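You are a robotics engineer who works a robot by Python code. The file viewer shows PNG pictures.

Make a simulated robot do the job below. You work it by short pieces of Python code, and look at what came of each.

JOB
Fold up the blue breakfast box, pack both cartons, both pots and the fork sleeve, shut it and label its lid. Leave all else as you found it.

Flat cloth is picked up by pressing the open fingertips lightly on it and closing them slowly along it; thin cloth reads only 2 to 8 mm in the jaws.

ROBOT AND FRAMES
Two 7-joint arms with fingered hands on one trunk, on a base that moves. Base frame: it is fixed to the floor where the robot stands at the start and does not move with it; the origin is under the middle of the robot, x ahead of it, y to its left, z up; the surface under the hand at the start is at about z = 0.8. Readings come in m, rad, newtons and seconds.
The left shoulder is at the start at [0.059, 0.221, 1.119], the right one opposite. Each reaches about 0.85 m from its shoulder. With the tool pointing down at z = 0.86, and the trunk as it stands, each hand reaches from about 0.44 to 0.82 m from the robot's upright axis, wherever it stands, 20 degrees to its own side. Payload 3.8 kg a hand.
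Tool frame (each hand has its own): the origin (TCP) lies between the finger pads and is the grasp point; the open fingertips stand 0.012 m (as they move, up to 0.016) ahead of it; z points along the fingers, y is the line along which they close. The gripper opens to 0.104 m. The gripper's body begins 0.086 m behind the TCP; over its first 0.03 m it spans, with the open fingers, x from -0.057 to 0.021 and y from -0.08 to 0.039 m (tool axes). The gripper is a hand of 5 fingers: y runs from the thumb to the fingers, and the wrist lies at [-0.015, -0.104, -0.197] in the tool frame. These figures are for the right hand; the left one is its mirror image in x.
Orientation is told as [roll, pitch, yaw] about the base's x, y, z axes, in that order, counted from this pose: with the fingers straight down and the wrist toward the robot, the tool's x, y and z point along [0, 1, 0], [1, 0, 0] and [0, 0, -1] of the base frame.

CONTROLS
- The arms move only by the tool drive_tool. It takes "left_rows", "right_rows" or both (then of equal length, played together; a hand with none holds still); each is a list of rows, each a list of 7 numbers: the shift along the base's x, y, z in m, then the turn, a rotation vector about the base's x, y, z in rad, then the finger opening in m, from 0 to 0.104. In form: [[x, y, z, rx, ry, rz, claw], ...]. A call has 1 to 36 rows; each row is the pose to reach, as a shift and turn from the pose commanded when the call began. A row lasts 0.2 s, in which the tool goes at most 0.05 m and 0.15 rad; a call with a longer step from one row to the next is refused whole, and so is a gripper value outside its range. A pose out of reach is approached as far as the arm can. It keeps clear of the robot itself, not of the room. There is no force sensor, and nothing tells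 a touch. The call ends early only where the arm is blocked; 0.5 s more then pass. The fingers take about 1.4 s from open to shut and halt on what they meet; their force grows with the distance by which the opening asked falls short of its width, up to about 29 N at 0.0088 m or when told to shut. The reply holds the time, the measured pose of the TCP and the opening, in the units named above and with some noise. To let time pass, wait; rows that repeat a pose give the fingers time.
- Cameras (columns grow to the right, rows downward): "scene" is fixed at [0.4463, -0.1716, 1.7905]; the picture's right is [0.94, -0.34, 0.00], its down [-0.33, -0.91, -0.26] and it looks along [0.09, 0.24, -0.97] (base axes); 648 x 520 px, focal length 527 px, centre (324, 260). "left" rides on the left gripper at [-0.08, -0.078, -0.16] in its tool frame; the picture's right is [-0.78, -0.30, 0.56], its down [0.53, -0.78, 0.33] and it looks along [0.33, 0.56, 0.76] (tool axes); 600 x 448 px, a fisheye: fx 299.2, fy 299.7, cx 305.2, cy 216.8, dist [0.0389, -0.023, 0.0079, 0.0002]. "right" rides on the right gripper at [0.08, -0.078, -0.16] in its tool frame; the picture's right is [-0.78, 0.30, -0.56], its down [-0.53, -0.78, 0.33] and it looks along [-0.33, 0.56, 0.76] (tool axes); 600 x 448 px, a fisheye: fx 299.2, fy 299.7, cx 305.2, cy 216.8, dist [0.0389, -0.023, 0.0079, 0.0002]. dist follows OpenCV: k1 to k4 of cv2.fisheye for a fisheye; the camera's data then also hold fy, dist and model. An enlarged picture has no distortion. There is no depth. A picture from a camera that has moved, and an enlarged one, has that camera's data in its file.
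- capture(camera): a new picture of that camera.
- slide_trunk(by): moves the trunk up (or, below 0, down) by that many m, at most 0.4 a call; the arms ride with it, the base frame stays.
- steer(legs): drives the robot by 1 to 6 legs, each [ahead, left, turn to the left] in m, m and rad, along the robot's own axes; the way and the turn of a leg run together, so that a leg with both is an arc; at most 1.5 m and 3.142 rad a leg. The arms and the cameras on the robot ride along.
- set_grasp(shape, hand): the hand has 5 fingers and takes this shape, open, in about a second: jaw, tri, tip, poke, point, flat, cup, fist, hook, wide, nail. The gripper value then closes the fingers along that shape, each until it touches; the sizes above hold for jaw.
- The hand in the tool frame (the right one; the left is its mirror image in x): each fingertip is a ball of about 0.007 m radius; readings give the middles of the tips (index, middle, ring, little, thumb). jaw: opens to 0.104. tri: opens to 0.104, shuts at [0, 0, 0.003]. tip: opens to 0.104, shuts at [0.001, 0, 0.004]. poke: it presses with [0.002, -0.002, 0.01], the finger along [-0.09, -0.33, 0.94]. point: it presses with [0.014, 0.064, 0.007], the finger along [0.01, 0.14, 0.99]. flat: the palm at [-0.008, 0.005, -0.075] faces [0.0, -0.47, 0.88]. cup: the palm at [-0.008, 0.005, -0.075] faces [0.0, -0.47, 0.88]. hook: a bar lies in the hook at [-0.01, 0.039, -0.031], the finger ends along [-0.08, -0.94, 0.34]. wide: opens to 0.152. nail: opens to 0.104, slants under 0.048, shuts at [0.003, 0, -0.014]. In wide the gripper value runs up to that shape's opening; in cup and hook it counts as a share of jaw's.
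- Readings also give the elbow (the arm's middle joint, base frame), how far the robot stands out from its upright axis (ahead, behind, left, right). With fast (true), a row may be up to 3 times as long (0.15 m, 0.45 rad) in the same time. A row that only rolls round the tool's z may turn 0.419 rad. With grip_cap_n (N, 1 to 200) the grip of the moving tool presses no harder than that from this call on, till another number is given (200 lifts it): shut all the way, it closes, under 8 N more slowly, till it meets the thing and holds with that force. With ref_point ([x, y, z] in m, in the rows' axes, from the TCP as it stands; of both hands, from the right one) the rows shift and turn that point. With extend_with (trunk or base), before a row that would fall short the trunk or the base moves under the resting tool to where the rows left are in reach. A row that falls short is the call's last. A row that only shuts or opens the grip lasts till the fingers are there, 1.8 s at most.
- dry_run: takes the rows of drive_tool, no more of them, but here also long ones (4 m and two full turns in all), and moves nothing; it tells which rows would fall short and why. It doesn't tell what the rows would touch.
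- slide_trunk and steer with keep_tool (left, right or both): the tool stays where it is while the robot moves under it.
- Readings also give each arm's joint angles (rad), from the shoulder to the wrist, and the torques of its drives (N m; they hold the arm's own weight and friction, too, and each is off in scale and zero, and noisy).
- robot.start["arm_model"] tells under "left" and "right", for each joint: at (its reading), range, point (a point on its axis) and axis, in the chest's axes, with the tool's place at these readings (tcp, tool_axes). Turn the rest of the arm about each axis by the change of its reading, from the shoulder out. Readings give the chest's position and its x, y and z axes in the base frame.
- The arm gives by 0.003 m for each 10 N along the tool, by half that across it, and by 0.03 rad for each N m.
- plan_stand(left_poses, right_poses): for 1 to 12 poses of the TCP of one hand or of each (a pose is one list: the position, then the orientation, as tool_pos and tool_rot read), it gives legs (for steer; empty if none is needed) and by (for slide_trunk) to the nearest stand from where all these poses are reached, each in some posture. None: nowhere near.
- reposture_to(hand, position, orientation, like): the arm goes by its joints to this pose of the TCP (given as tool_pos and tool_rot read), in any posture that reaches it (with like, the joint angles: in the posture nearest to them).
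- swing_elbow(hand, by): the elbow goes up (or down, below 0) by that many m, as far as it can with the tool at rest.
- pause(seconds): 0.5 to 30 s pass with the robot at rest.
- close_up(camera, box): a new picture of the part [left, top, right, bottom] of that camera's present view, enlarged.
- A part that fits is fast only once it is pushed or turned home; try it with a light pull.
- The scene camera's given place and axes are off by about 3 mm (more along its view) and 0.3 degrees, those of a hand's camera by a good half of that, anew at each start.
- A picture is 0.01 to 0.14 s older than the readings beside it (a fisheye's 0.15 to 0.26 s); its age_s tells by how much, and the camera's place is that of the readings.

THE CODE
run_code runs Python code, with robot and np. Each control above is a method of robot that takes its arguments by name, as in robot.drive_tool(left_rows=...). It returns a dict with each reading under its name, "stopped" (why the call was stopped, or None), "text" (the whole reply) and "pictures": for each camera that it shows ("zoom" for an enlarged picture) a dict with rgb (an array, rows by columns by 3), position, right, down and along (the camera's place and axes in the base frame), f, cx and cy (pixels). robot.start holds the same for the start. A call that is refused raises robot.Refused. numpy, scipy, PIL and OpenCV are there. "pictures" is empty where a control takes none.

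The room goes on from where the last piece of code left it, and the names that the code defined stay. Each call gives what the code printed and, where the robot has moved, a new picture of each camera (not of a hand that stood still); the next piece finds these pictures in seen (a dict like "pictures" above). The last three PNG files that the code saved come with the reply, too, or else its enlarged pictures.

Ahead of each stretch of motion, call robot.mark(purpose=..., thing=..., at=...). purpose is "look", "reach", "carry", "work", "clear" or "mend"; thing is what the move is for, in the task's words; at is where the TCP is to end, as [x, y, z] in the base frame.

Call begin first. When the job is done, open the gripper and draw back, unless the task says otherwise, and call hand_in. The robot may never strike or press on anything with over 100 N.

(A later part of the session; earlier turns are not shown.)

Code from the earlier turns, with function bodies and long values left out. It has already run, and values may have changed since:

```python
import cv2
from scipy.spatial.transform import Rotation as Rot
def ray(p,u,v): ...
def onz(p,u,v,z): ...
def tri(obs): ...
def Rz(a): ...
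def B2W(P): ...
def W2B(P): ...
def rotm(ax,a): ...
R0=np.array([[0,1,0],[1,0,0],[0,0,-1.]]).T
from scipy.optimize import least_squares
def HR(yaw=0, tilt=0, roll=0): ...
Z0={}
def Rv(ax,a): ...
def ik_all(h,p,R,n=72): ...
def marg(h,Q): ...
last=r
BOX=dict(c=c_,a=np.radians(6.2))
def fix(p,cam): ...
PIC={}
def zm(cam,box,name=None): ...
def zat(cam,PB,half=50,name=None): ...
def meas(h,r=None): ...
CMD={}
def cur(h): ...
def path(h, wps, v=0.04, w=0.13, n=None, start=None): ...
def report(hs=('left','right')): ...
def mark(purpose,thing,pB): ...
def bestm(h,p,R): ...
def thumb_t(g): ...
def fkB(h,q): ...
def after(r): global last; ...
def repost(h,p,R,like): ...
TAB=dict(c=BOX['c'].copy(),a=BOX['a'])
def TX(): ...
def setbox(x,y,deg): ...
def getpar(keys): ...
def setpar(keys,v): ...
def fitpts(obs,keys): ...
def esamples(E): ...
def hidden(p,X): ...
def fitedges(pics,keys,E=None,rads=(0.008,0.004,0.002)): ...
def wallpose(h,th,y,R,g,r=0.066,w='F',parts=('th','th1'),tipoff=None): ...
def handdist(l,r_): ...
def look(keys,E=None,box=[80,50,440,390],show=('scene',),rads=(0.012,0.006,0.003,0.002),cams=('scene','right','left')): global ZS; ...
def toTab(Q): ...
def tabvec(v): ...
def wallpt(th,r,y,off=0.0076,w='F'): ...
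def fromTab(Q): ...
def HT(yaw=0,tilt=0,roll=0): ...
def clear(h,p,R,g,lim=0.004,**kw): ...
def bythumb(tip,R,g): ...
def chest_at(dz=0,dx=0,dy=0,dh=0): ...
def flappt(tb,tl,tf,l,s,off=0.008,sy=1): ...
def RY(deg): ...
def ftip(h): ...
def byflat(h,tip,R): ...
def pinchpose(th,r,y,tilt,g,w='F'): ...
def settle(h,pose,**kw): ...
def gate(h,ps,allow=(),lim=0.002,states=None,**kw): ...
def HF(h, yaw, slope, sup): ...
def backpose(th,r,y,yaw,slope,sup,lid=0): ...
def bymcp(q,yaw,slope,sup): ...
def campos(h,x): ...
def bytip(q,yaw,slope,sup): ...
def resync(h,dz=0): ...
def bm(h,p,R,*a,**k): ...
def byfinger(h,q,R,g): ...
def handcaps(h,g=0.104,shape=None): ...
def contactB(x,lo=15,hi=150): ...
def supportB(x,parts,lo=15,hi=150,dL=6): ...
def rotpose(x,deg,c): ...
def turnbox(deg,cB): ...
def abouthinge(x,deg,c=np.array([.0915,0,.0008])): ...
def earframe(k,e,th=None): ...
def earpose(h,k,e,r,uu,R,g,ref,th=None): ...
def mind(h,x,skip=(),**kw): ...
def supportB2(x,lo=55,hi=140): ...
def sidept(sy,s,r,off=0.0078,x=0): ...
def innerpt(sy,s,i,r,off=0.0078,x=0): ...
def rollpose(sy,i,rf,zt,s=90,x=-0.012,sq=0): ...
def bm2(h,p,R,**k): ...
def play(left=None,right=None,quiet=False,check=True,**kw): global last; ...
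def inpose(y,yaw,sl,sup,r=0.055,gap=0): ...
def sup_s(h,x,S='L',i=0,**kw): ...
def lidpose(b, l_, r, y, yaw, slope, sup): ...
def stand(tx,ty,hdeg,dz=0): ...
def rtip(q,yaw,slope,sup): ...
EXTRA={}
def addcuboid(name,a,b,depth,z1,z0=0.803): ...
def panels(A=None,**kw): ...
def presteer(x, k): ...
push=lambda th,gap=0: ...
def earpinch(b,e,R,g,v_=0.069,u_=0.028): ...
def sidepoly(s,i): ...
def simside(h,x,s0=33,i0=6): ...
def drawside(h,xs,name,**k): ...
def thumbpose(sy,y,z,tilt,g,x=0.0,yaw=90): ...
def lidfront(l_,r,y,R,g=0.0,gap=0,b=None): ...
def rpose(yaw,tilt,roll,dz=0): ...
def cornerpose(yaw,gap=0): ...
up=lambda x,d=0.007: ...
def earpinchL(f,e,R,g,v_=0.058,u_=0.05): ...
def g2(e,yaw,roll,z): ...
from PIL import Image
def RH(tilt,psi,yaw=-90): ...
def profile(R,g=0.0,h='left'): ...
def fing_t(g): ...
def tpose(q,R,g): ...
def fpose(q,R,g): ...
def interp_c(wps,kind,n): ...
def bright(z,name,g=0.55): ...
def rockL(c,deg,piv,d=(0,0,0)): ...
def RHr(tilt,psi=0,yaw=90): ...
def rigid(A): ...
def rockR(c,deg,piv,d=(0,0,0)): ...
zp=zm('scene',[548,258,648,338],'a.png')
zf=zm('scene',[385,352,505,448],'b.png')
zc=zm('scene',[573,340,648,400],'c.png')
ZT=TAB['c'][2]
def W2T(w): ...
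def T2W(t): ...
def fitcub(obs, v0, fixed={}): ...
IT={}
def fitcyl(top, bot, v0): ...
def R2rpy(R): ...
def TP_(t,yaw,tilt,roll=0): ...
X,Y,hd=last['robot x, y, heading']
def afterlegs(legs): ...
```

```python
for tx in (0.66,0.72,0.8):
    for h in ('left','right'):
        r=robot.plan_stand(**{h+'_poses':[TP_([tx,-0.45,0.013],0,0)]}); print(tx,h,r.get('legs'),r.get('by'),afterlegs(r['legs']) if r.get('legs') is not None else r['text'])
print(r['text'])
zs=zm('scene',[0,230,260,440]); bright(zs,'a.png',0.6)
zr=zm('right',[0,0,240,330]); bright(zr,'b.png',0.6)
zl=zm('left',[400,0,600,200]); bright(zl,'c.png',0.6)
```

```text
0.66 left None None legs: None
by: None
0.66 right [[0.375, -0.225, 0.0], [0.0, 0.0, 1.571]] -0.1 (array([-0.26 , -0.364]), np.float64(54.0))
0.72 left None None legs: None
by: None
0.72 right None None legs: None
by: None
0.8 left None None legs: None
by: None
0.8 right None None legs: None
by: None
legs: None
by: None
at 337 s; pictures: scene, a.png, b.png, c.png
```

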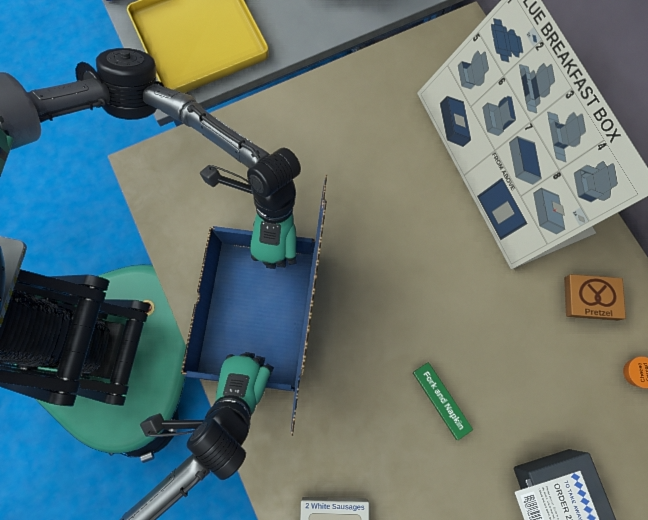

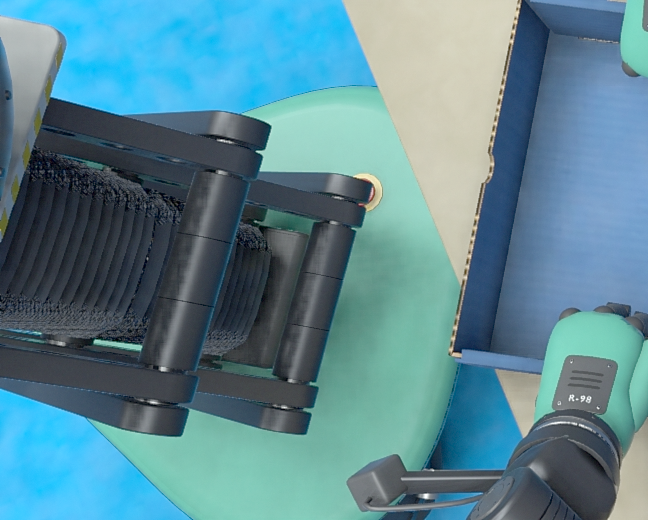

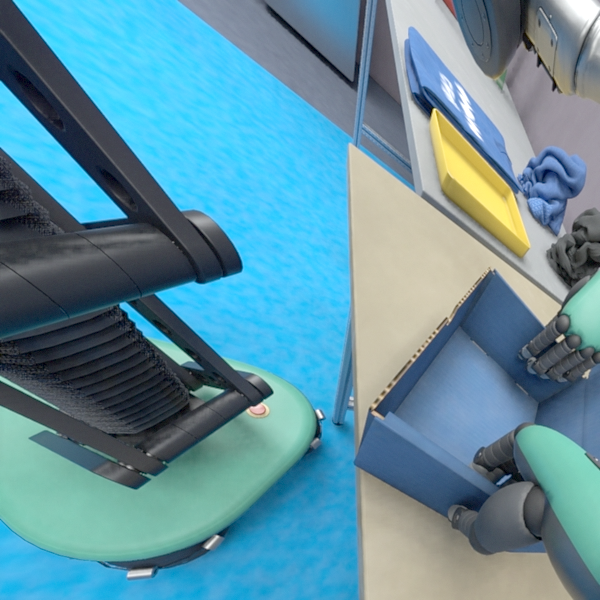

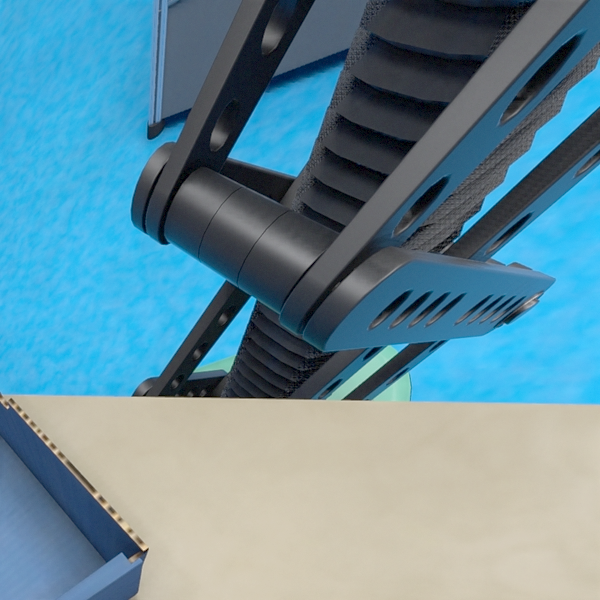

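```python
def W2R(w):
    x,y,h=last['robot x, y, heading']; return (np.asarray(w)-[x,y,0])@Rz(h)
for ob in ([(zs,243,116),(zr,215,240)],[(zs,243,116),(zl,385,300)],[(zs,158,430),(zl,150,188)],[(zs,352,178),(zr,256,386)],[(zs,288,428),(zl,146,392)]):
    Xw,e=tri(ob); print(W2R(Xw).round(3),np.round(e,4))
Xw,e=tri([(zs,368,192),(zr,258,410)]); print('estop',W2R(Xw).round(3),e); zb=Xw[2]
print([W2R(onz(zs,u,v,zb))[:2].round(2).tolist() for u,v in [(250,108),(310,90),(370,86),(458,370),(440,440),(400,495),(90,425),(140,480),(190,518)]])
print([W2R(onz(zr,u,v,zb))[:2].round(2).tolist() for u,v in [(230,360),(290,385),(316,420),(290,470),(220,535),(130,565),(50,550),(2,515)]])
print(last['chest position'], W2T([*last['robot x, y, heading'][:2],ZT]))
for k in robot.start: 
    if k not in('pictures','text','arm_model'): print(k,robot.start[k])
```

```text
[0.126 0.128 0.72 ] [0.0041 0.0041]
[0.131 0.131 0.732] [0.0052 0.0052]
[ 0.138 -0.126  0.729] [0.0031 0.0031]
[0.106 0.132 0.394] [0.0064 0.0064]
[ 0.131 -0.125  0.452] [0.007 0.007]
estop [0.063 0.143 0.209] [0.0036683737644299078, 0.003668373764429884]
[[-0.11, 0.22], [-0.04, 0.26], [0.03, 0.27], [0.23, -0.04], [0.23, -0.12], [0.2, -0.19], [-0.18, -0.18], [-0.1, -0.23], [-0.03, -0.26]]
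[[-0.09, 0.22], [0.06, 0.27], [0.18, 0.22], [0.23, 0.04], [0.23, -0.17], [0.15, -0.27], [0.05, -0.29], [-0.04, -0.26]]
[-0.0757, 0.1719, 1.1459] [-0.43046735  0.03880594  0.        ]
stopped None
t 0.0
left_tool_pos [0.5419, 0.2556, 1.014]
left_tool_rot [-0.001, 0.001, -0.001]
left_finger_gap 0.1039
left_shape jaw
left_fingertips [[-0.0059, 0.0578, 0.0032], [0.011, 0.0586, 0.0046], [0.0285, 0.0599, 0.0003], [0.0419, 0.0562, -0.0191], [0.0007, -0.0588, 0.0018]]
left_joint angles [0.93, 0.553, -0.175, 1.972, 0.606, -1.929, 0.372]
left_joint torques [12.98, 3.99, 4.79, 3.31, -0.29, 0.85, -0.09]
left_elbow [0.2509, 0.3717, 0.9569]
right_tool_pos [0.5094, -0.2491, 0.9452]
right_tool_rot [-0.001, 0.001, 0.0]
right_finger_gap 0.1037
right_shape jaw
right_fingertips [[0.0058, 0.0587, 0.0027], [-0.0116, 0.0585, 0.0046], [-0.0279, 0.0594, -0.0003], [-0.0434, 0.0579, -0.019], [-0.0007, -0.0597, 0.0019]]
right_joint angles [0.976, 1.131, -0.641, 2.147, -2.189, 1.457, -2.351]
right_joint torques [10.63, 4.98, 7.43, 1.14, -0.56, -0.58, 0.14]
right_elbow [0.1773, -0.4766, 1.0372]
trunk travel left (down, up) [-0.2, 0.256]
robot x, y, heading [0.0021, 0.0009, 0.001]
stands out [0.618, 0.316, 0.444, 0.556]
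chest position [0.0204, 0.0011, 1.1268]
chest axes [[0.9851, 0.0, -0.1722], [0.0, 1.0, 0.0], [0.1722, 0.0, 0.9851]]
at 337 s; pictures: none, as the robot has not moved
```

```python
SR=fix(robot.start['pictures']['right'],'right')
Image.fromarray(cv2.resize(SR['rgb'],None,fx=2,fy=2,interpolation=cv2.INTER_CUBIC)).save('a.png')
zd=zm('scene',[498,400,648,520],'b.png')
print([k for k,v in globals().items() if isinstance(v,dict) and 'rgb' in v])
zk=zm('scene',[410,20,648,280],'c.png')
```

```text
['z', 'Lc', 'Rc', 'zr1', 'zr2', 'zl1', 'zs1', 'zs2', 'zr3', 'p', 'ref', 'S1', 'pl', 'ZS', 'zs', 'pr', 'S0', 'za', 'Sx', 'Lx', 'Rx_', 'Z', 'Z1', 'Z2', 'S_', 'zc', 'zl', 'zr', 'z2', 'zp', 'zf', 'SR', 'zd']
at 337 s; pictures: a.png, b.png, c.png
```

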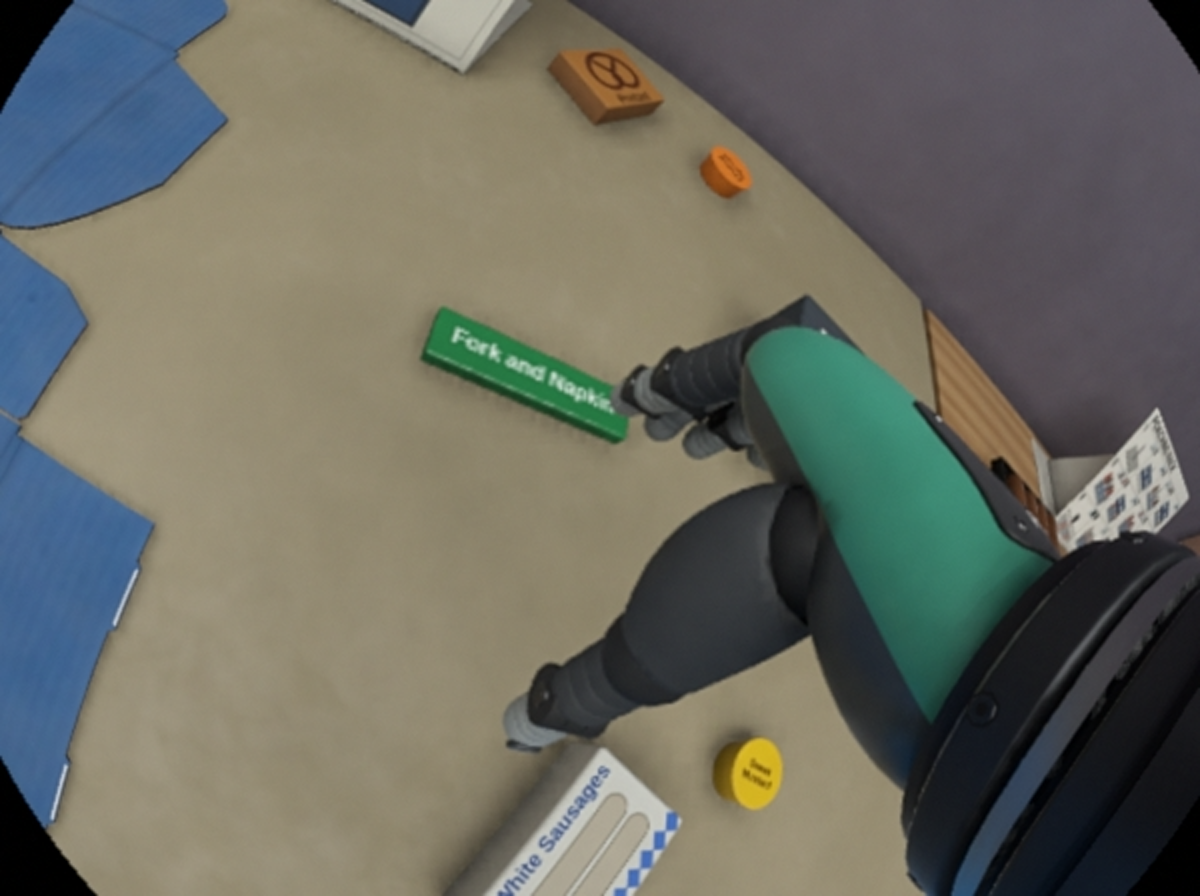

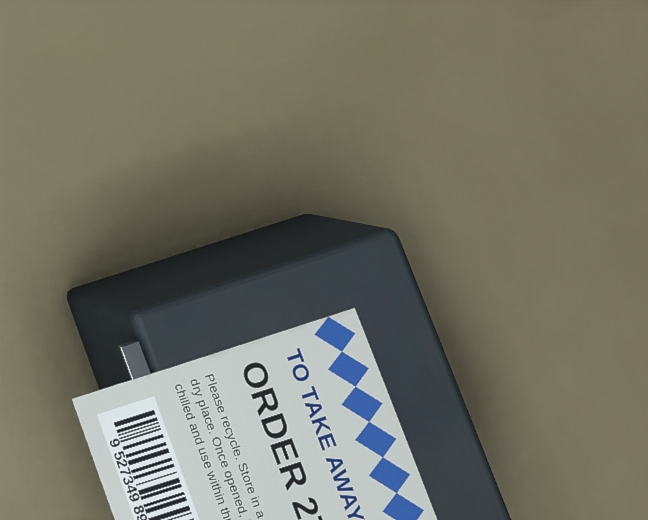

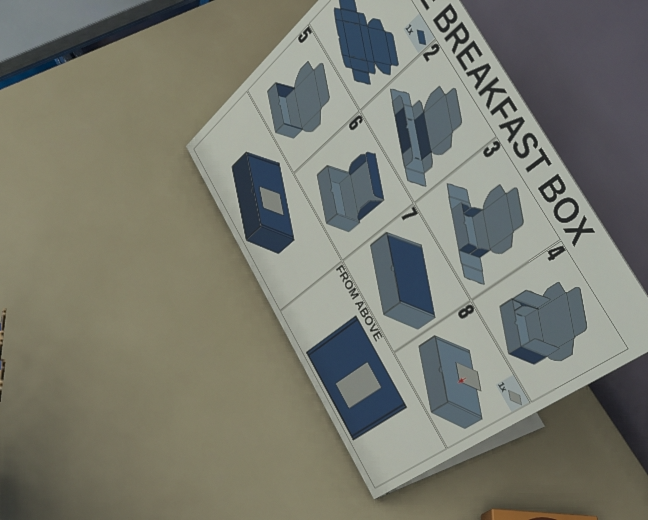

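```python
IT['disp']=fitcub([(zd,66,292,(-1,1,0)),(zd,132,313,(-1,1,1)),(zd,305,212,(1,1,0)),(zd,396,227,(1,1,1))],[0.37,-0.68,-5,0.12,0.14,0.06],{4:0.14})
H=IT['disp'][5]
for u,v in [(72,398),(354,308),(118,519),(437,519),(120,346),(138,341)]: print(W2T(onz(zd,u,v,ZT+H+0.002)).round(4))
h2=lambda u,v:(SR,u/2-0.25,v/2-0.25)
IT['must']=fitcyl([h2(*x) for x in [(762,738),(779,752),(783,775),(772,800),(752,809),(736,797),(733,772),(744,747)]],[h2(*x) for x in [(726,746),(714,765),(715,785),(724,798)]],[0.07,-0.69,0.02,0.02,0.02])
zs=zm('scene',[290,470,380,520],'a.png')
Image.fromarray(cv2.resize(SR['rgb'][350:448,200:420],None,fx=5,fy=5,interpolation=cv2.INTER_CUBIC)).save('b.png')
print(W2T(onz(SR,920/2,298/2,ZT)),W2T(onz(SR,938/2,420/2,ZT)))
```

```text
[ 0.3554 -0.6848 -9.215   0.1064  0.14    0.0737] 0.59
[ 0.2778 -0.6214  0.0757]
[ 0.389  -0.6408  0.0757]
[ 0.2716 -0.6639  0.0757]
[ 0.3767 -0.715   0.0757]
[ 0.3032 -0.6139  0.0757]
[ 0.3102 -0.6153  0.0757]
[ 0.0627 -0.6701  0.024   0.0206  0.0213] 1.01
[ 0.75804665 -0.98329776  0.        ] [ 0.52702348 -0.98528657  0.        ]
at 337 s; pictures: a.png, b.png
```

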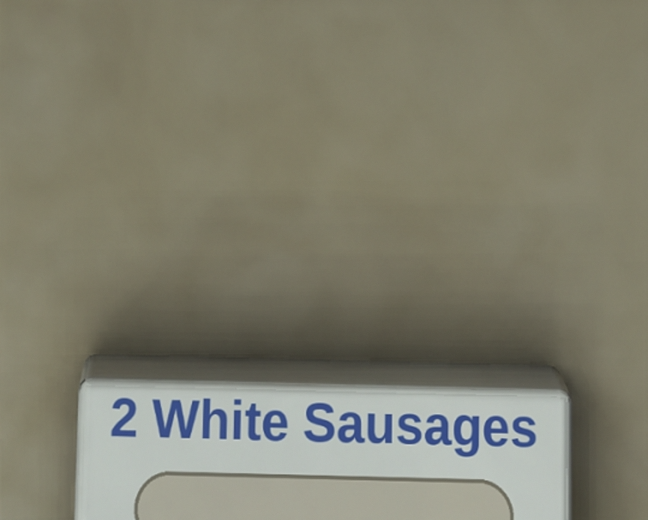

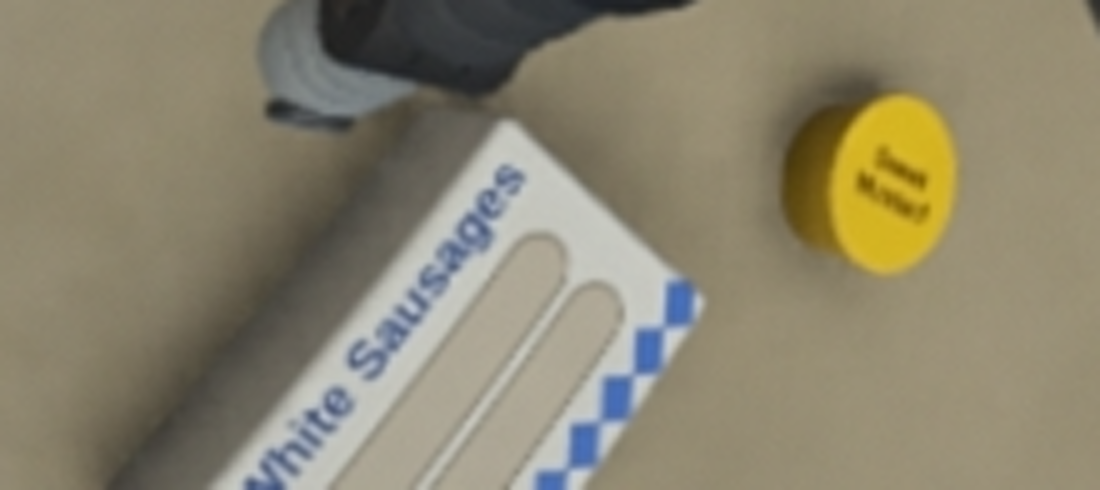

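```python
h5=lambda u,v:(SR,200+u/5-0.4,350+v/5-0.4)
IT['saus']=fitcub([(zs,78,380,(-1,1,1)),(zs,573,391,(1,1,1)),(zs,88,355,(-1,1,0)),(zs,563,366,(1,1,0)),h5(508,115)+((1,1,1),),h5(710,303)+((1,-1,1),)],[0.0,-0.55,-28,0.11,0.07,0.04])
def Tpose(t,yaw,tilt=0,roll=0): return (T2W(t),Rz(TAB['a'])@HR(yaw,tilt,roll))
def chestT(st):
    tx,ty,hdeg,z=st; s=(1.2176-z)/0.0908; R=Rz(np.radians(hdeg)+TAB['a']); o=T2W([tx,ty,0]); o[2]=0
    return o+R@[-0.0036+0.022*s,0,z], R@rotm([0,1,0],0.076+0.097*s)
def elbows(h,Q,c,C):
    p0,Rt0,pts,axs=Z0[h]; axs=np.round(axs)
    Rs=Rv(axs[0],Q[:,0])@Rv(axs[1],Q[:,1])@Rv(axs[2],Q[:,2]); return (pts[1]+Rs@(pts[3]-pts[1]))@C.T+c
def reach(h,pw,Rw,st,emin=0.9):
    c,C=chestT(st); Q=ik_all(h,C.T@(pw-c),C.T@Rw,n=48); Q=Q[(Q[:,1]>0.1)&(Q[:,1]<1.9)&(Q[:,0]<2.2)&(Q[:,5]<0)]
    if not len(Q): return -1
    E=elbows(h,Q,c,C); ok=(E[:,2]>emin)|(W2T(E)[:,0]<-0.2); Q=Q[ok]
    return -0.5 if not len(Q) else round(float(marg(h,Q).max()),2)
c,C=chest_at(); print(elbows('right',np.array([last['right_joint angles']]),c,C),last['right_elbow'])
def Bp(box,p,yaw,tilt=0,roll=0):
    bx,by,ba=box; return Tpose(np.array([bx,by,0])+Rz(np.radians(ba))@np.array(p),yaw+ba,tilt,roll)
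def evalplan(box,S1,S2):
    o={}
    o['must']=max((reach('right',*Tpose([0.063,-0.67,0.013],y),S1),y) for y in (-20,0,20,40,60,80))
    o['saus']=reach('right',*Tpose([*IT['saus'][:2],0.02],IT['saus'][2]+90),S1)
    o['fork']=reach('right',*Tpose([0.256,-0.454,0.012],6),S1)
    o['mustP']=reach('right',*Bp(box,[-0.045,0,0.015],90),S1); o['sausP']=reach('right',*Bp(box,[0.02,0.06,0.022],90),S1); o['forkP']=reach('right',*Bp(box,[0.012,0.06,0.056],90),S1)
    o['pret']=max((reach('right',*Tpose([0.6035,-0.415,0.013],60,0,r),S2),r) for r in (0,-10,-20))
    o['chee']=max((reach('right',*Tpose([0.604,-0.568,0.013],y,0,r),S2),y,r) for y in (0,20,40) for r in (0,-10,-20))
    o['pretP']=reach('right',*Bp(box,[0.03,-0.055,0.015],90),S2); o['cheeP']=reach('right',*Bp(box,[0.03,-0.055,0.04],70),S2)
    o['label']=[reach('right',*Tpose([0.285,-0.665,0.076],-9,t),S1) for t in (45,60,75)]
    o['labelP']=[reach('right',*Bp(box,[-0.045,0,0.095],0,t),S1) for t in (45,60,75)]
    o['flapR']=[reach('right',*Bp(box,p,y,t,r),S1) for p,y,t,r in (([0.14,-0.17,0.2],0,0,-75),([0.08,-0.12,0.2],20,0,-75),([0.0,-0.11,0.15],90,48,25))]
    o['tuck']=[reach('left',*Bp(box,p,0,t),S1) for p,t in (([0.1,0,0.32],0),([0.07,0,0.29],40),([0.06,0,0.25],70))]
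    return o
print(evalplan((0.09,-0.13,22),(-0.40,-0.33,22,1.146),(-0.265,-0.42,48,1.046)))
```

```text
[ -0.006   -0.5489 -27.4084   0.1138   0.0738   0.0276] 0.96
[[-0.02238759 -0.26932543  1.0081786 ]] [-0.0232, -0.2661, 1.0087]
{'must': (0.56, 60), 'saus': 0.14, 'fork': 0.76, 'mustP': 0.93, 'sausP': 0.68, 'forkP': 0.72, 'pret': (1.09, -20), 'chee': (1.09, 40, -20), 'pretP': 0.36, 'cheeP': 0.24, 'label': [0.63, 0.73, 0.54], 'labelP': [0.36, 0.47, 0.64], 'flapR': [0.22, 0.34, 0.25], 'tuck': [0.62, 0.56, 0.54]}
at 337 s; pictures: none, as the robot has not moved
```

```python
def ev1(box,S1):
    o={}
    o['must']=max(reach('right',*Tpose([0.063,-0.67,0.013],y),S1) for y in (20,60))
    o['saus']=reach('right',*Tpose([*IT['saus'][:2],0.02],IT['saus'][2]+90),S1)
    o['fork']=reach('right',*Tpose([0.256,-0.454,0.012],6),S1)
    o['sausP']=reach('right',*Bp(box,[0.02,0.06,0.022],90),S1)
    o['label']=reach('right',*Tpose([0.285,-0.665,0.076],-9,60),S1)
    o['labelP']=reach('right',*Bp(box,[-0.045,0,0.095],0,60),S1)
    o['f1']=reach('right',*Bp(box,[0.14,-0.17,0.2],0,0,-60),S1)
    o['f2']=reach('right',*Bp(box,[0.08,-0.12,0.2],10,0,-60),S1)
    o['f3']=reach('right',*Bp(box,[0.0,-0.11,0.15],90,48,25),S1)
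    return o
for sx,sy_,hh in [(-0.40,-0.33,22),(-0.44,-0.30,15),(-0.44,-0.26,10),(-0.40,-0.24,10),(-0.40,-0.2,0),(-0.46,-0.33,20),(-0.42,-0.25,20)]:
  for D in (0.46,0.52):
    box=(sx+D*np.cos(np.radians(hh)),sy_+D*np.sin(np.radians(hh)),hh)
    print((sx,sy_,hh),D,np.round(box,2),ev1(box,(sx,sy_,hh,1.146)))
for roll in (-75,75): print(roll,(HR(0,0,roll)).round(2))
print(HR(90,48,25).round(2))
```

```text
(-0.4, -0.33, 22) 0.46 [ 0.03 -0.16 22.  ] {'must': 0.56, 'saus': 0.14, 'fork': 0.76, 'sausP': 0.84, 'label': 0.73, 'labelP': 0.33, 'f1': 0.35, 'f2': 0.2, 'f3': 0.38}
(-0.4, -0.33, 22) 0.52 [ 0.08 -0.14 22.  ] {'must': 0.56, 'saus': 0.14, 'fork': 0.76, 'sausP': 0.71, 'label': 0.73, 'labelP': 0.45, 'f1': 0.4, 'f2': 0.39, 'f3': 0.28}
(-0.44, -0.3, 15) 0.46 [ 0.   -0.18 15.  ] {'must': 0.72, 'saus': 0.36, 'fork': 1.05, 'sausP': 0.84, 'label': 0.99, 'labelP': 0.33, 'f1': 0.35, 'f2': 0.2, 'f3': 0.38}
(-0.44, -0.3, 15) 0.52 [ 0.06 -0.17 15.  ] {'must': 0.72, 'saus': 0.36, 'fork': 1.05, 'sausP': 0.71, 'label': 0.99, 'labelP': 0.45, 'f1': 0.4, 'f2': 0.39, 'f3': 0.28}
(-0.44, -0.26, 10) 0.46 [ 0.01 -0.18 10.  ] {'must': 0.85, 'saus': 0.48, 'fork': 1.1, 'sausP': 0.84, 'label': 0.82, 'labelP': 0.33, 'f1': 0.35, 'f2': 0.2, 'f3': 0.38}
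(-0.44, -0.26, 10) 0.52 [ 0.07 -0.17 10.  ] {'must': 0.85, 'saus': 0.48, 'fork': 1.1, 'sausP': 0.71, 'label': 0.82, 'labelP': 0.45, 'f1': 0.4, 'f2': 0.39, 'f3': 0.28}
(-0.4, -0.24, 10) 0.46 [ 0.05 -0.16 10.  ] {'must': 0.69, 'saus': 0.39, 'fork': 0.94, 'sausP': 0.84, 'label': 0.78, 'labelP': 0.33, 'f1': 0.35, 'f2': 0.2, 'f3': 0.38}
(-0.4, -0.24, 10) 0.52 [ 0.11 -0.15 10.  ] {'must': 0.69, 'saus': 0.39, 'fork': 0.94, 'sausP': 0.71, 'label': 0.78, 'labelP': 0.45, 'f1': 0.4, 'f2': 0.39, 'f3': 0.28}
(-0.4, -0.2, 0) 0.46 [ 0.06 -0.2   0.  ] {'must': 0.82, 'saus': 0.57, 'fork': 1.12, 'sausP': 0.84, 'label': 0.72, 'labelP': 0.33, 'f1': 0.35, 'f2': 0.2, 'f3': 0.38}
(-0.4, -0.2, 0) 0.52 [ 0.12 -0.2   0.  ] {'must': 0.82, 'saus': 0.57, 'fork': 1.12, 'sausP': 0.71, 'label': 0.72, 'labelP': 0.45, 'f1': 0.4, 'f2': 0.39, 'f3': 0.28}
(-0.46, -0.33, 20) 0.46 [-0.03 -0.17 20.  ] {'must': 0.7, 'saus': 0.34, 'fork': 1.06, 'sausP': 0.84, 'label': 0.97, 'labelP': 0.33, 'f1': 0.35, 'f2': 0.2, 'f3': 0.38}
(-0.46, -0.33, 20) 0.52 [ 0.03 -0.15 20.  ] {'must': 0.7, 'saus': 0.34, 'fork': 1.06, 'sausP': 0.71, 'label': 0.97, 'labelP': 0.45, 'f1': 0.4, 'f2': 0.39, 'f3': 0.28}
(-0.42, -0.25, 20) 0.46 [ 0.01 -0.09 20.  ] {'must': 0.6, 'saus': 0.37, 'fork': 0.88, 'sausP': 0.84, 'label': 0.77, 'labelP': 0.33, 'f1': 0.35, 'f2': 0.2, 'f3': 0.38}
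(-0.42, -0.25, 20) 0.52 [ 0.07 -0.07 20.  ] {'must': 0.6, 'saus': 0.37, 'fork': 0.88, 'sausP': 0.71, 'label': 0.77, 'labelP': 0.45, 'f1': 0.4, 'f2': 0.39, 'f3': 0.28}
-75 [[ 0.    1.    0.  ]
 [ 0.26  0.   -0.97]
 [-0.97  0.   -0.26]]
75 [[ 0.    1.    0.  ]
 [ 0.26  0.    0.97]
 [ 0.97  0.   -0.26]]
[[-0.91  0.   -0.42]
 [-0.31  0.67  0.67]
 [ 0.28  0.74 -0.61]]
at 337 s; pictures: none, as the robot has not moved
```

```python
boxT=(0.10,-0.115,14); ST1=(-0.405,-0.24,14,1.146)
for S2 in [(-0.27,-0.42,48,1.046),(-0.275,-0.40,42,1.046),(-0.28,-0.45,50,1.046),(-0.28,-0.36,50,1.046)]:
    print(S2,{r:reach('right',*Tpose([0.6035,-0.415,0.013],60,0,r),S2) for r in (10,0,-10,-20)},{(y,r):reach('right',*Tpose([0.604,-0.568,0.013],y,0,r),S2) for y,r in ((0,0),(20,0),(30,-10),(40,-20))},reach('right',*Bp(boxT,[0.03,-0.055,0.015],90,0,-5),S2),reach('right',*Bp(boxT,[0.03,-0.055,0.04],70),S2))
print([reach('right',*Bp(boxT,p,y,t,r),ST1) for p,y,t,r in (([0.14,-0.17,0.2],0,0,70),([0.08,-0.12,0.2],10,0,70),([0.08,-0.12,0.2],20,0,70),([0.0,-0.11,0.15],90,48,25),([0.0,-0.11,0.15],90,48,-25))])
# robot-frame box now, and wanted
x,y,hd=last['robot x, y, heading']
ml,mr=meas('left'),meas('right'); print(ml[0],mr[0],cur('left')[0],cur('right')[0])
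print('box in robot frame',W2R(BOX['c']).round(3),np.degrees(BOX['a']-hd))
def legto(tx,ty,hdeg):
    x,y,hd=last['robot x, y, heading']; w=T2W([tx,ty,0]); d=(Rz(-hd)@(w-[x,y,w[2]]))[:2]; t=np.radians(hdeg)+TAB['a']-hd
    M=np.eye(2) if abs(t)<1e-4 else np.array([[np.sin(t),-(1-np.cos(t))],[1-np.cos(t),np.sin(t)]])/t
    a=np.linalg.solve(M,d); return [float(a[0]),float(a[1]),float(t)]
print(legto(*ST1[:3]))
```

```text
(-0.27, -0.42, 48, 1.046) {10: -1, 0: 0.37, -10: 0.81, -20: 1.05} {(0, 0): 1.03, (20, 0): 0.94, (30, -10): 1.01, (40, -20): 1.1} 0.3 0.24
(-0.275, -0.4, 42, 1.046) {10: -1, 0: -1, -10: 0.63, -20: 0.93} {(0, 0): 0.95, (20, 0): 0.8, (30, -10): 0.89, (40, -20): 1.01} 0.35 0.29
(-0.28, -0.45, 50, 1.046) {10: -1, 0: -1, -10: 0.73, -20: 0.99} {(0, 0): 1.03, (20, 0): 0.91, (30, -10): 0.99, (40, -20): 1.1} 0.38 0.33
(-0.28, -0.36, 50, 1.046) {10: -1, 0: -1, -10: 0.72, -20: 1.0} {(0, 0): 0.92, (20, 0): 0.71, (30, -10): 0.83, (40, -20): 0.97} 0.15 0.08
[1.06, 1.02, 0.85, 0.28, 0.71]
[0.00692926 0.12540797 0.0473    ] [-0.00599802 -0.13468689  0.0349    ] [0.0072099  0.12264794 0.04711349] [-0.00940046 -0.13308959  0.03101616]
box in robot frame [0.487 0.108 0.804] 2.5968371725043133
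[0.08086475032516412, -0.277529698523831, 0.8735565089028545]
at 337 s; pictures: none, as the robot has not moved
```

```python
def rigidpath(shift,deg,n,dzs=None):
    cl,cr_=cur('left'),cur('right'); L=[];R_=[]
    for k in range(1,n+1):
        t=0.5-0.5*np.cos(np.pi*k/n); d=np.array(shift)*t
        if dzs is not None: d[2]=dzs[k-1]
        for c,o in ((cl,L),(cr_,R_)):
            x=rotpose(c,deg*t,np.zeros(3)); o.append((x[0]+d,x[1],x[2]))
    return L,R_
L,R_=rigidpath([0.012,-0.05,0.025],-1.3,5,dzs=[0.005,0.014,0.021,0.024,0.025])
robot.mark(purpose='carry',thing='breakfast box',at=[float(v) for v in T2W(np.array([0.10,-0.115,0.035])+Rz(np.radians(14))@[0,-0.133,0])])
play(left=L,right=R_)
w=B2W(np.array([0.012,-0.05,0])); setbox(w[0],w[1],np.degrees(BOX['a'])-1.3)
bR=W2R(BOX['c']); aR=BOX['a']-last['robot x, y, heading'][2]
CMDR={h:(W2R(CMD[h][0]),Rz(-last['robot x, y, heading'][2])@CMD[h][1],CMD[h][2]) for h in CMD}
print(bR,np.degrees(aR))
```

```text
t 338.6 rows 5
left p [0.0215 0.0754 0.0705] err [-0.5  3.  -1.6] ypr [-94.2 -16.8  -0.7] g 0.0083 q [1.035, 0.675, -0.749, 1.6, 1.333, -1.691, -0.911] tq [14.19, 1.06, 6.86, 3.71, 0.65, 0.62, -0.08]
right p [ 0.0027 -0.1843  0.0591] err [ 3.1 -1.5  3.1] ypr [89.  -3.4 -0.5] g 0.0106 q [1.15, 0.668, -1.026, 1.62, 1.555, -1.33, -0.826] tq [15.06, -0.09, 8.49, 3.45, 0.92, 0.97, 0.13]
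[0.50117855 0.05846003 0.8038    ] 1.2968371725043117
at 339 s; pictures: scene, right, left
```

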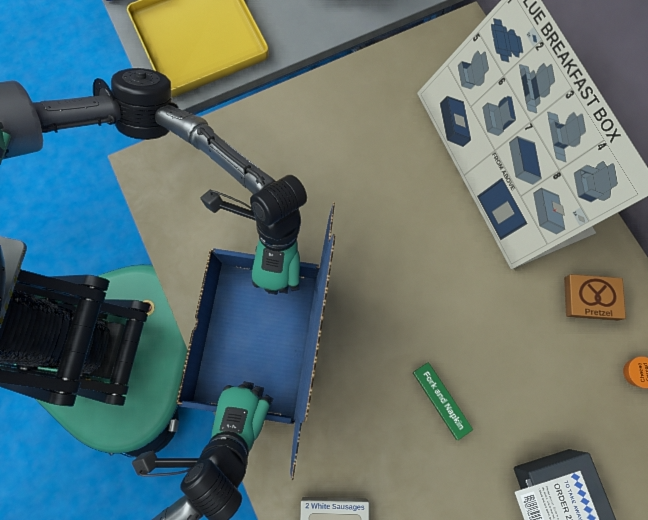

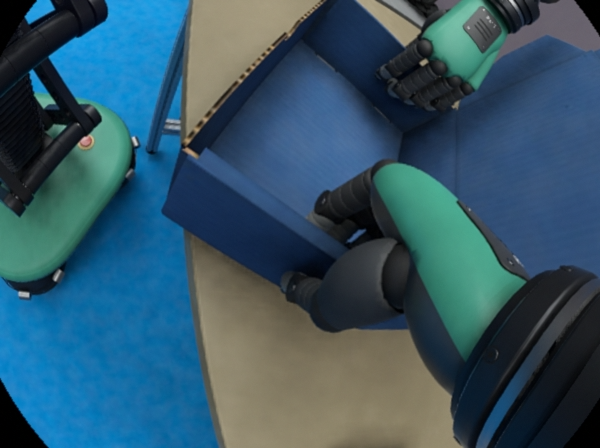

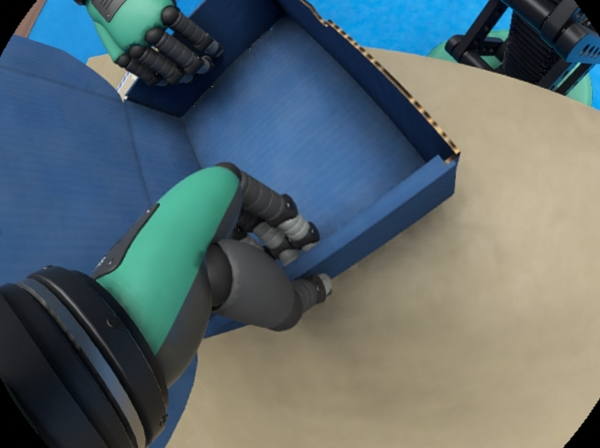

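```python
def R2W(p):
    x,y,h=last['robot x, y, heading']; return Rz(h)@np.asarray(p)+[x,y,0]
def ride(leg):
    global last
    hd0=last['robot x, y, heading'][2]; C_={h:(W2R(CMD[h][0]),Rz(-hd0)@CMD[h][1],CMD[h][2]) for h in CMD}
    r=robot.steer(legs=[leg]); after(r); hd=last['robot x, y, heading'][2]
    for h in CMD: CMD[h]=[R2W(C_[h][0]),Rz(hd)@C_[h][1],C_[h][2]]
    print('stand',W2T([*last['robot x, y, heading'][:2],ZT])[:2].round(3),round(np.degrees(hd-TAB['a']),1),'t',r['t'],r['stopped'])
ride(legto(*ST1[:3]))
w=R2W(bR); setbox(w[0],w[1],np.degrees(aR+last['robot x, y, heading'][2])); report(); print(toTab(np.zeros(3)),np.degrees(BOX['a']-TAB['a']))
```

```text
stand [-0.406 -0.237] 14.1 t 341.4 None
left p [0.0083 0.1238 0.0725] err [1.1 1.1 0.4] ypr [-93.3 -16.7  -0.7] g 0.0083 q [1.037, 0.675, -0.749, 1.599, 1.337, -1.691, -0.918] tq [13.66, 1.13, 6.5, 3.7, 0.66, 0.4, -0.06]
right p [-0.0066 -0.1353  0.0588] err [ 2.8 -2.2  2.8] ypr [90.4 -3.3 -0.5] g 0.0113 q [1.152, 0.667, -1.025, 1.62, 1.557, -1.33, -0.827] tq [15.16, 0.39, 8.58, 3.84, 0.8, 1.17, 0.19]
[ 0.06582942 -0.05788941  0.        ] 15.379543120135457
at 341 s; pictures: scene, right, left
```

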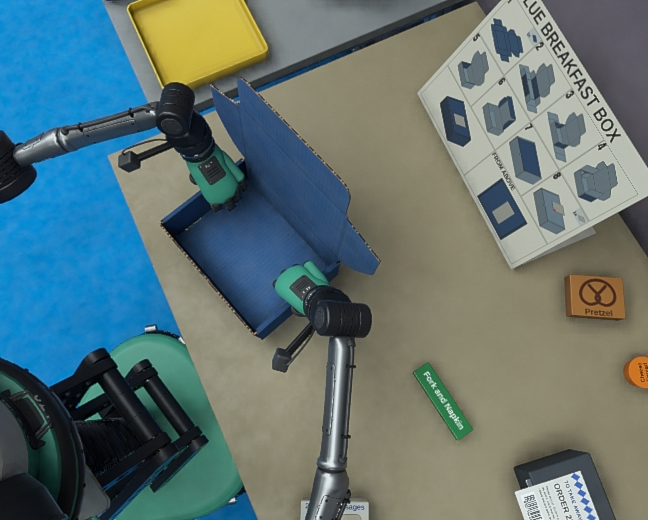

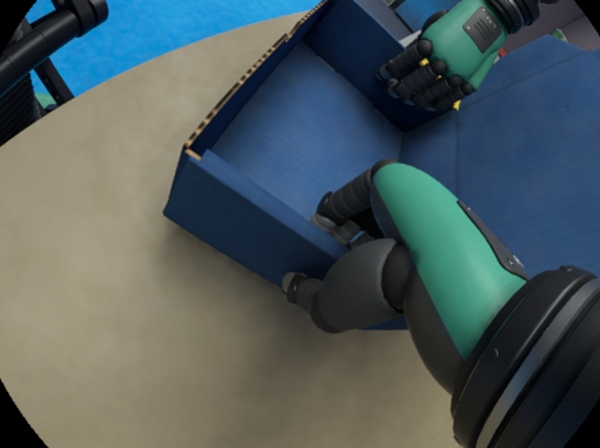

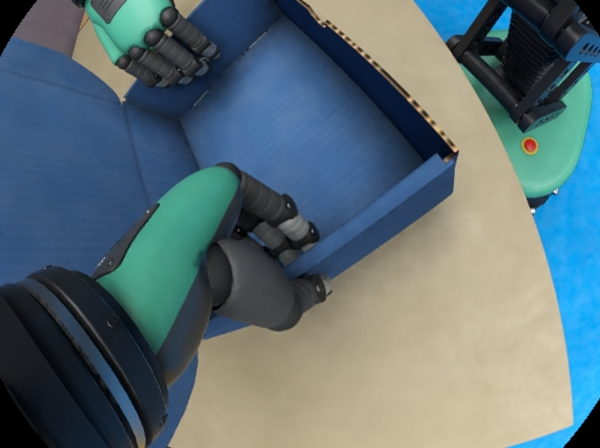

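```python
d=fromTab(np.array([0.098,-0.115,0])); da=14-np.degrees(BOX['a']-TAB['a'])
L,R_=rigidpath([d[0],d[1],-0.028],da,7,dzs=[0,-0.001,-0.004,-0.010,-0.018,-0.025,-0.028])
play(left=L,right=R_)
w=B2W(d); setbox(w[0],w[1],np.degrees(BOX['a'])+da)
c=cur('left'); mark('clear','breakfast box',c[0]+[0,0,0.1])
play(left=[(c[0],c[1],0.045)])
look(['x','y','a','B','F','lid'],box=[120,60,440,400],show=('scene',),rads=(0.006,0.003,0.002))
bright(zat('right',np.array([0.0,0.128,0.03]),60),'a.png')
```

```text
t 343.1 rows 7
left p [0.0262 0.0627 0.0469] err [0.1 3.9 2.8] ypr [-94.3 -16.4  -0.2] g 0.0089 q [1.079, 0.499, -0.831, 1.457, 1.248, -1.632, -0.913] tq [12.26, -1.42, 4.8, 3.94, 0.79, 0.57, 0.01]
right p [ 0.0043 -0.1973  0.0366] err [ 1.  -0.9  8.6] ypr [89.  -3.3 -0.9] g 0.009 q [1.089, 0.763, -0.979, 1.557, 1.599, -1.323, -0.981] tq [11.57, 3.57, 6.09, 2.0, -0.01, 0.18, 0.11]
t 344.7 rows 1
left p [0.0069 0.1246 0.0451] err [-0.3  2.   1. ] ypr [-93.1 -16.8  -0.4] g 0.0459 q [1.079, 0.494, -0.836, 1.456, 1.243, -1.634, -0.911] tq [15.21, 1.1, 6.92, 3.7, 0.39, 0.33, -0.1]
{'x': 451.4, 'y': 81.1, 'a': 20.3, 'B': 87.6, 'F': 84.9, 'lid': -1.6} n 297 med mm 0.82
at 345 s; pictures: scene, right, left, o0.png, a.png
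```

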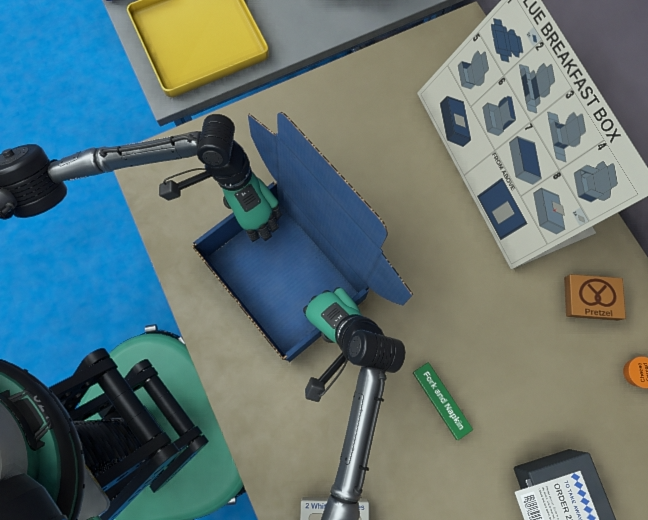

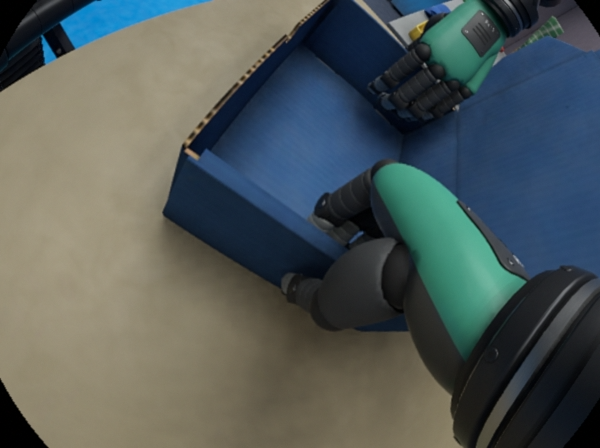

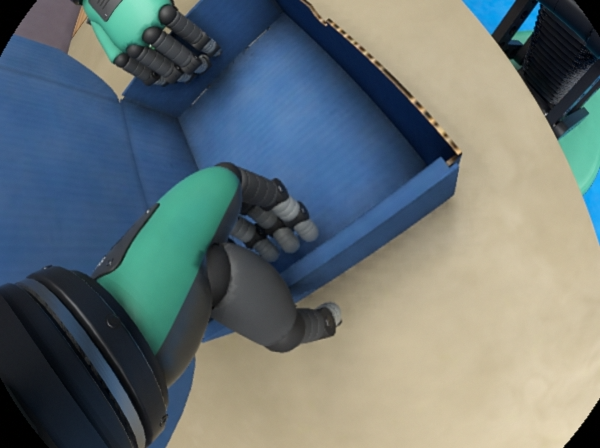

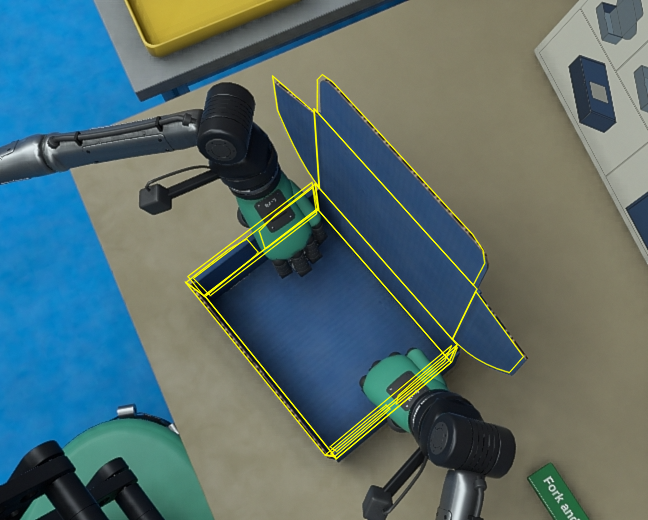

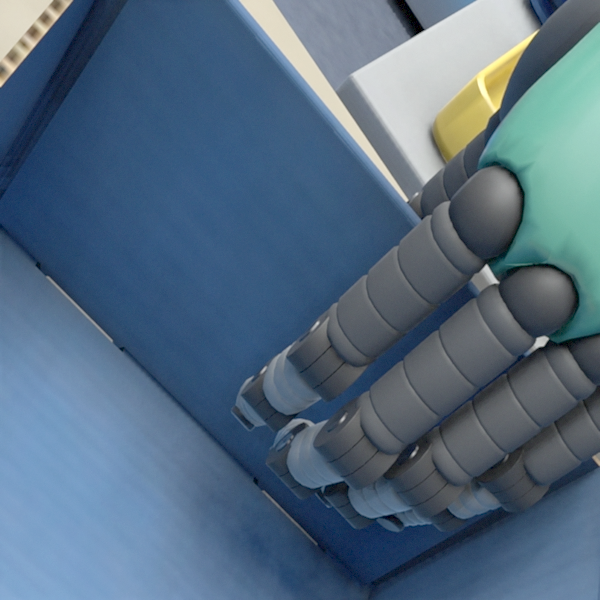

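```python
def TB(t,yaw,tilt=0,roll=0,g=0.0):
    w,R=Tpose(t,yaw,tilt,roll); return (W2B(w),Rz(-BOX['a'])@R,g)
EXTRA.clear()
def cub(name,v,z0=0):
    cx,cy,a,L_,W_,H_=v; cs=[T2W(np.array([cx,cy,z0])+Rz(np.radians(a))@[sx*L_/2,sy*W_/2,0]) for sx,sy in ((-1,-1),(1,-1),(1,1),(-1,1))]; up=np.array([0,0,H_])
    EXTRA[name+'T']=np.array(cs)+up
    for i in range(4): EXTRA[name+str(i)]=np.array([cs[i],cs[(i+1)%4],cs[(i+1)%4]+up,cs[i]+up])
def cyl(name,v,z0=0):
    cx,cy,rt,rb,H_=v; an=np.arange(8)*np.pi/4; k=1.04
    top=np.array([T2W([cx+k*rt*np.cos(a),cy+k*rt*np.sin(a),z0+H_]) for a in an]); bot=np.array([T2W([cx+k*rt*np.cos(a),cy+k*rt*np.sin(a),z0]) for a in an])
    EXTRA[name+'T']=top
    for i in range(8): EXTRA[name+str(i)]=np.array([bot[i],bot[(i+1)%8],top[(i+1)%8],top[i]])
for k in ('saus','fork','pretzel','disp'): cub(k,IT[k])
for k in ('must','cheese'): cyl(k,IT[k])
ST1=(-0.406,-0.237,14.1,1.146)
print({y:reach('right',*Tpose([0.063,-0.67,0.013],y),ST1) for y in (0,20,40,60,80)})
cl,cr_=cur('left'),cur('right'); resync('right'); cr_=cur('right')
opR=(cr_[0],cr_[1],0.045)
MP=TB([0.058,-0.665,0.10],50,0,0,0.07)
pr_=[opR]+path('right',[(cr_[0]+[0,0,0.045],HR(90,0,0),0.045,0.03),(cr_[0]+[-0.008,-0.006,0.09],HR(86,2,0),0.05,0.034),TB([0.085,-0.42,0.145],78,2,0,0.06),MP],start=opR,v=0.046)
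LPARK=(np.array([-0.15,0.27,0.19]),HR(-55,22),0.05)
pl_=[cl]+path('left',[(cl[0]+[0,0.003,0.04],HR(-92,-10),0.045,0.03),(cl[0]+[-0.01,0.012,0.09],HR(-88,-2),0.048,0.034),LPARK],v=0.04)
print([mind('right',x) for x in pr_]); print([mind('left',x) for x in pl_]); print(bm2('left',*LPARK[:2]))
mark('reach','mustard pot',TB([0.063,-0.67,0.012],50)[0])
play(left=pl_,right=pr_); print(last['right_elbow'],last['left_elbow'])
look(['x','y','a','B','F','lid'],box=[120,60,440,400],show=('scene',),rads=(0.006,0.003,0.002),cams=('scene','left'))
zm_=zat('right',TB([0.063,-0.67,0.012],0)[0],55,'a.png')
```

```text
{0: 0.49, 20: 0.62, 40: 0.68, 60: 0.62, 80: 0.57}
[(0.011, 'sR/th2'), (0.013, 'iR/idx'), (0.013, 'iR/idx'), (0.019, 'iR/mid'), (0.034, 'iR/mid'), (0.039, 'iR/idx'), (0.054, 'sR/idx'), (0.087, 'sR/idx'), (0.124, 'sR/idx'), (0.114, 'sausT/th'), (0.101, 'sausT/th'), (0.096, 'saus1/th'), (0.089, 'sausT/th'), (0.083, 'sausT/idx'), (0.074, 'must4/th'), (0.068, 'mustT/mid')]
[(0.002, 'sL/th1'), (0.007, 'sL/th1'), (0.014, 'sL/th'), (0.031, 'iL/mid'), (0.044, 'lid/lit1'), (0.056, 'lid/lit1'), (0.075, 'sL/idx'), (0.091, 'sL/idx'), (0.111, 'sL/idx'), (0.137, 'sL/idx'), (0.154, 'sL/idx')]
0.17
t 350.1 rows 16
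left p [-0.1501  0.2707  0.1877] err [-0.1  0.7 -2.3] ypr [-55.1  22.5  -0.3] g 0.0492 q [-0.143, 0.724, 0.703, 2.33, 1.742, -1.438, -0.606] tq [3.57, 7.96, 5.02, 2.52, 0.65, 0.99, -0.09]
right p [-0.1635 -0.526   0.094 ] err [ 4.9 -1.7 -6. ] ypr [36.2  0.1  0.5] g 0.0678 q [0.956, 2.004, -1.227, 1.733, 2.499, -0.862, -1.265] tq [3.42, 9.84, 7.93, -2.29, 0.52, 0.17, 0.13]
[0.1275, -0.5647, 1.2117] [-0.1683, 0.3153, 0.9385]
{'x': 451.1, 'y': 78.8, 'a': 20.1, 'B': 87.2, 'F': 85.7, 'lid': -1.3} n 337 med mm 0.67
at 350 s; pictures: scene, right, left, o0.png, a.png
```

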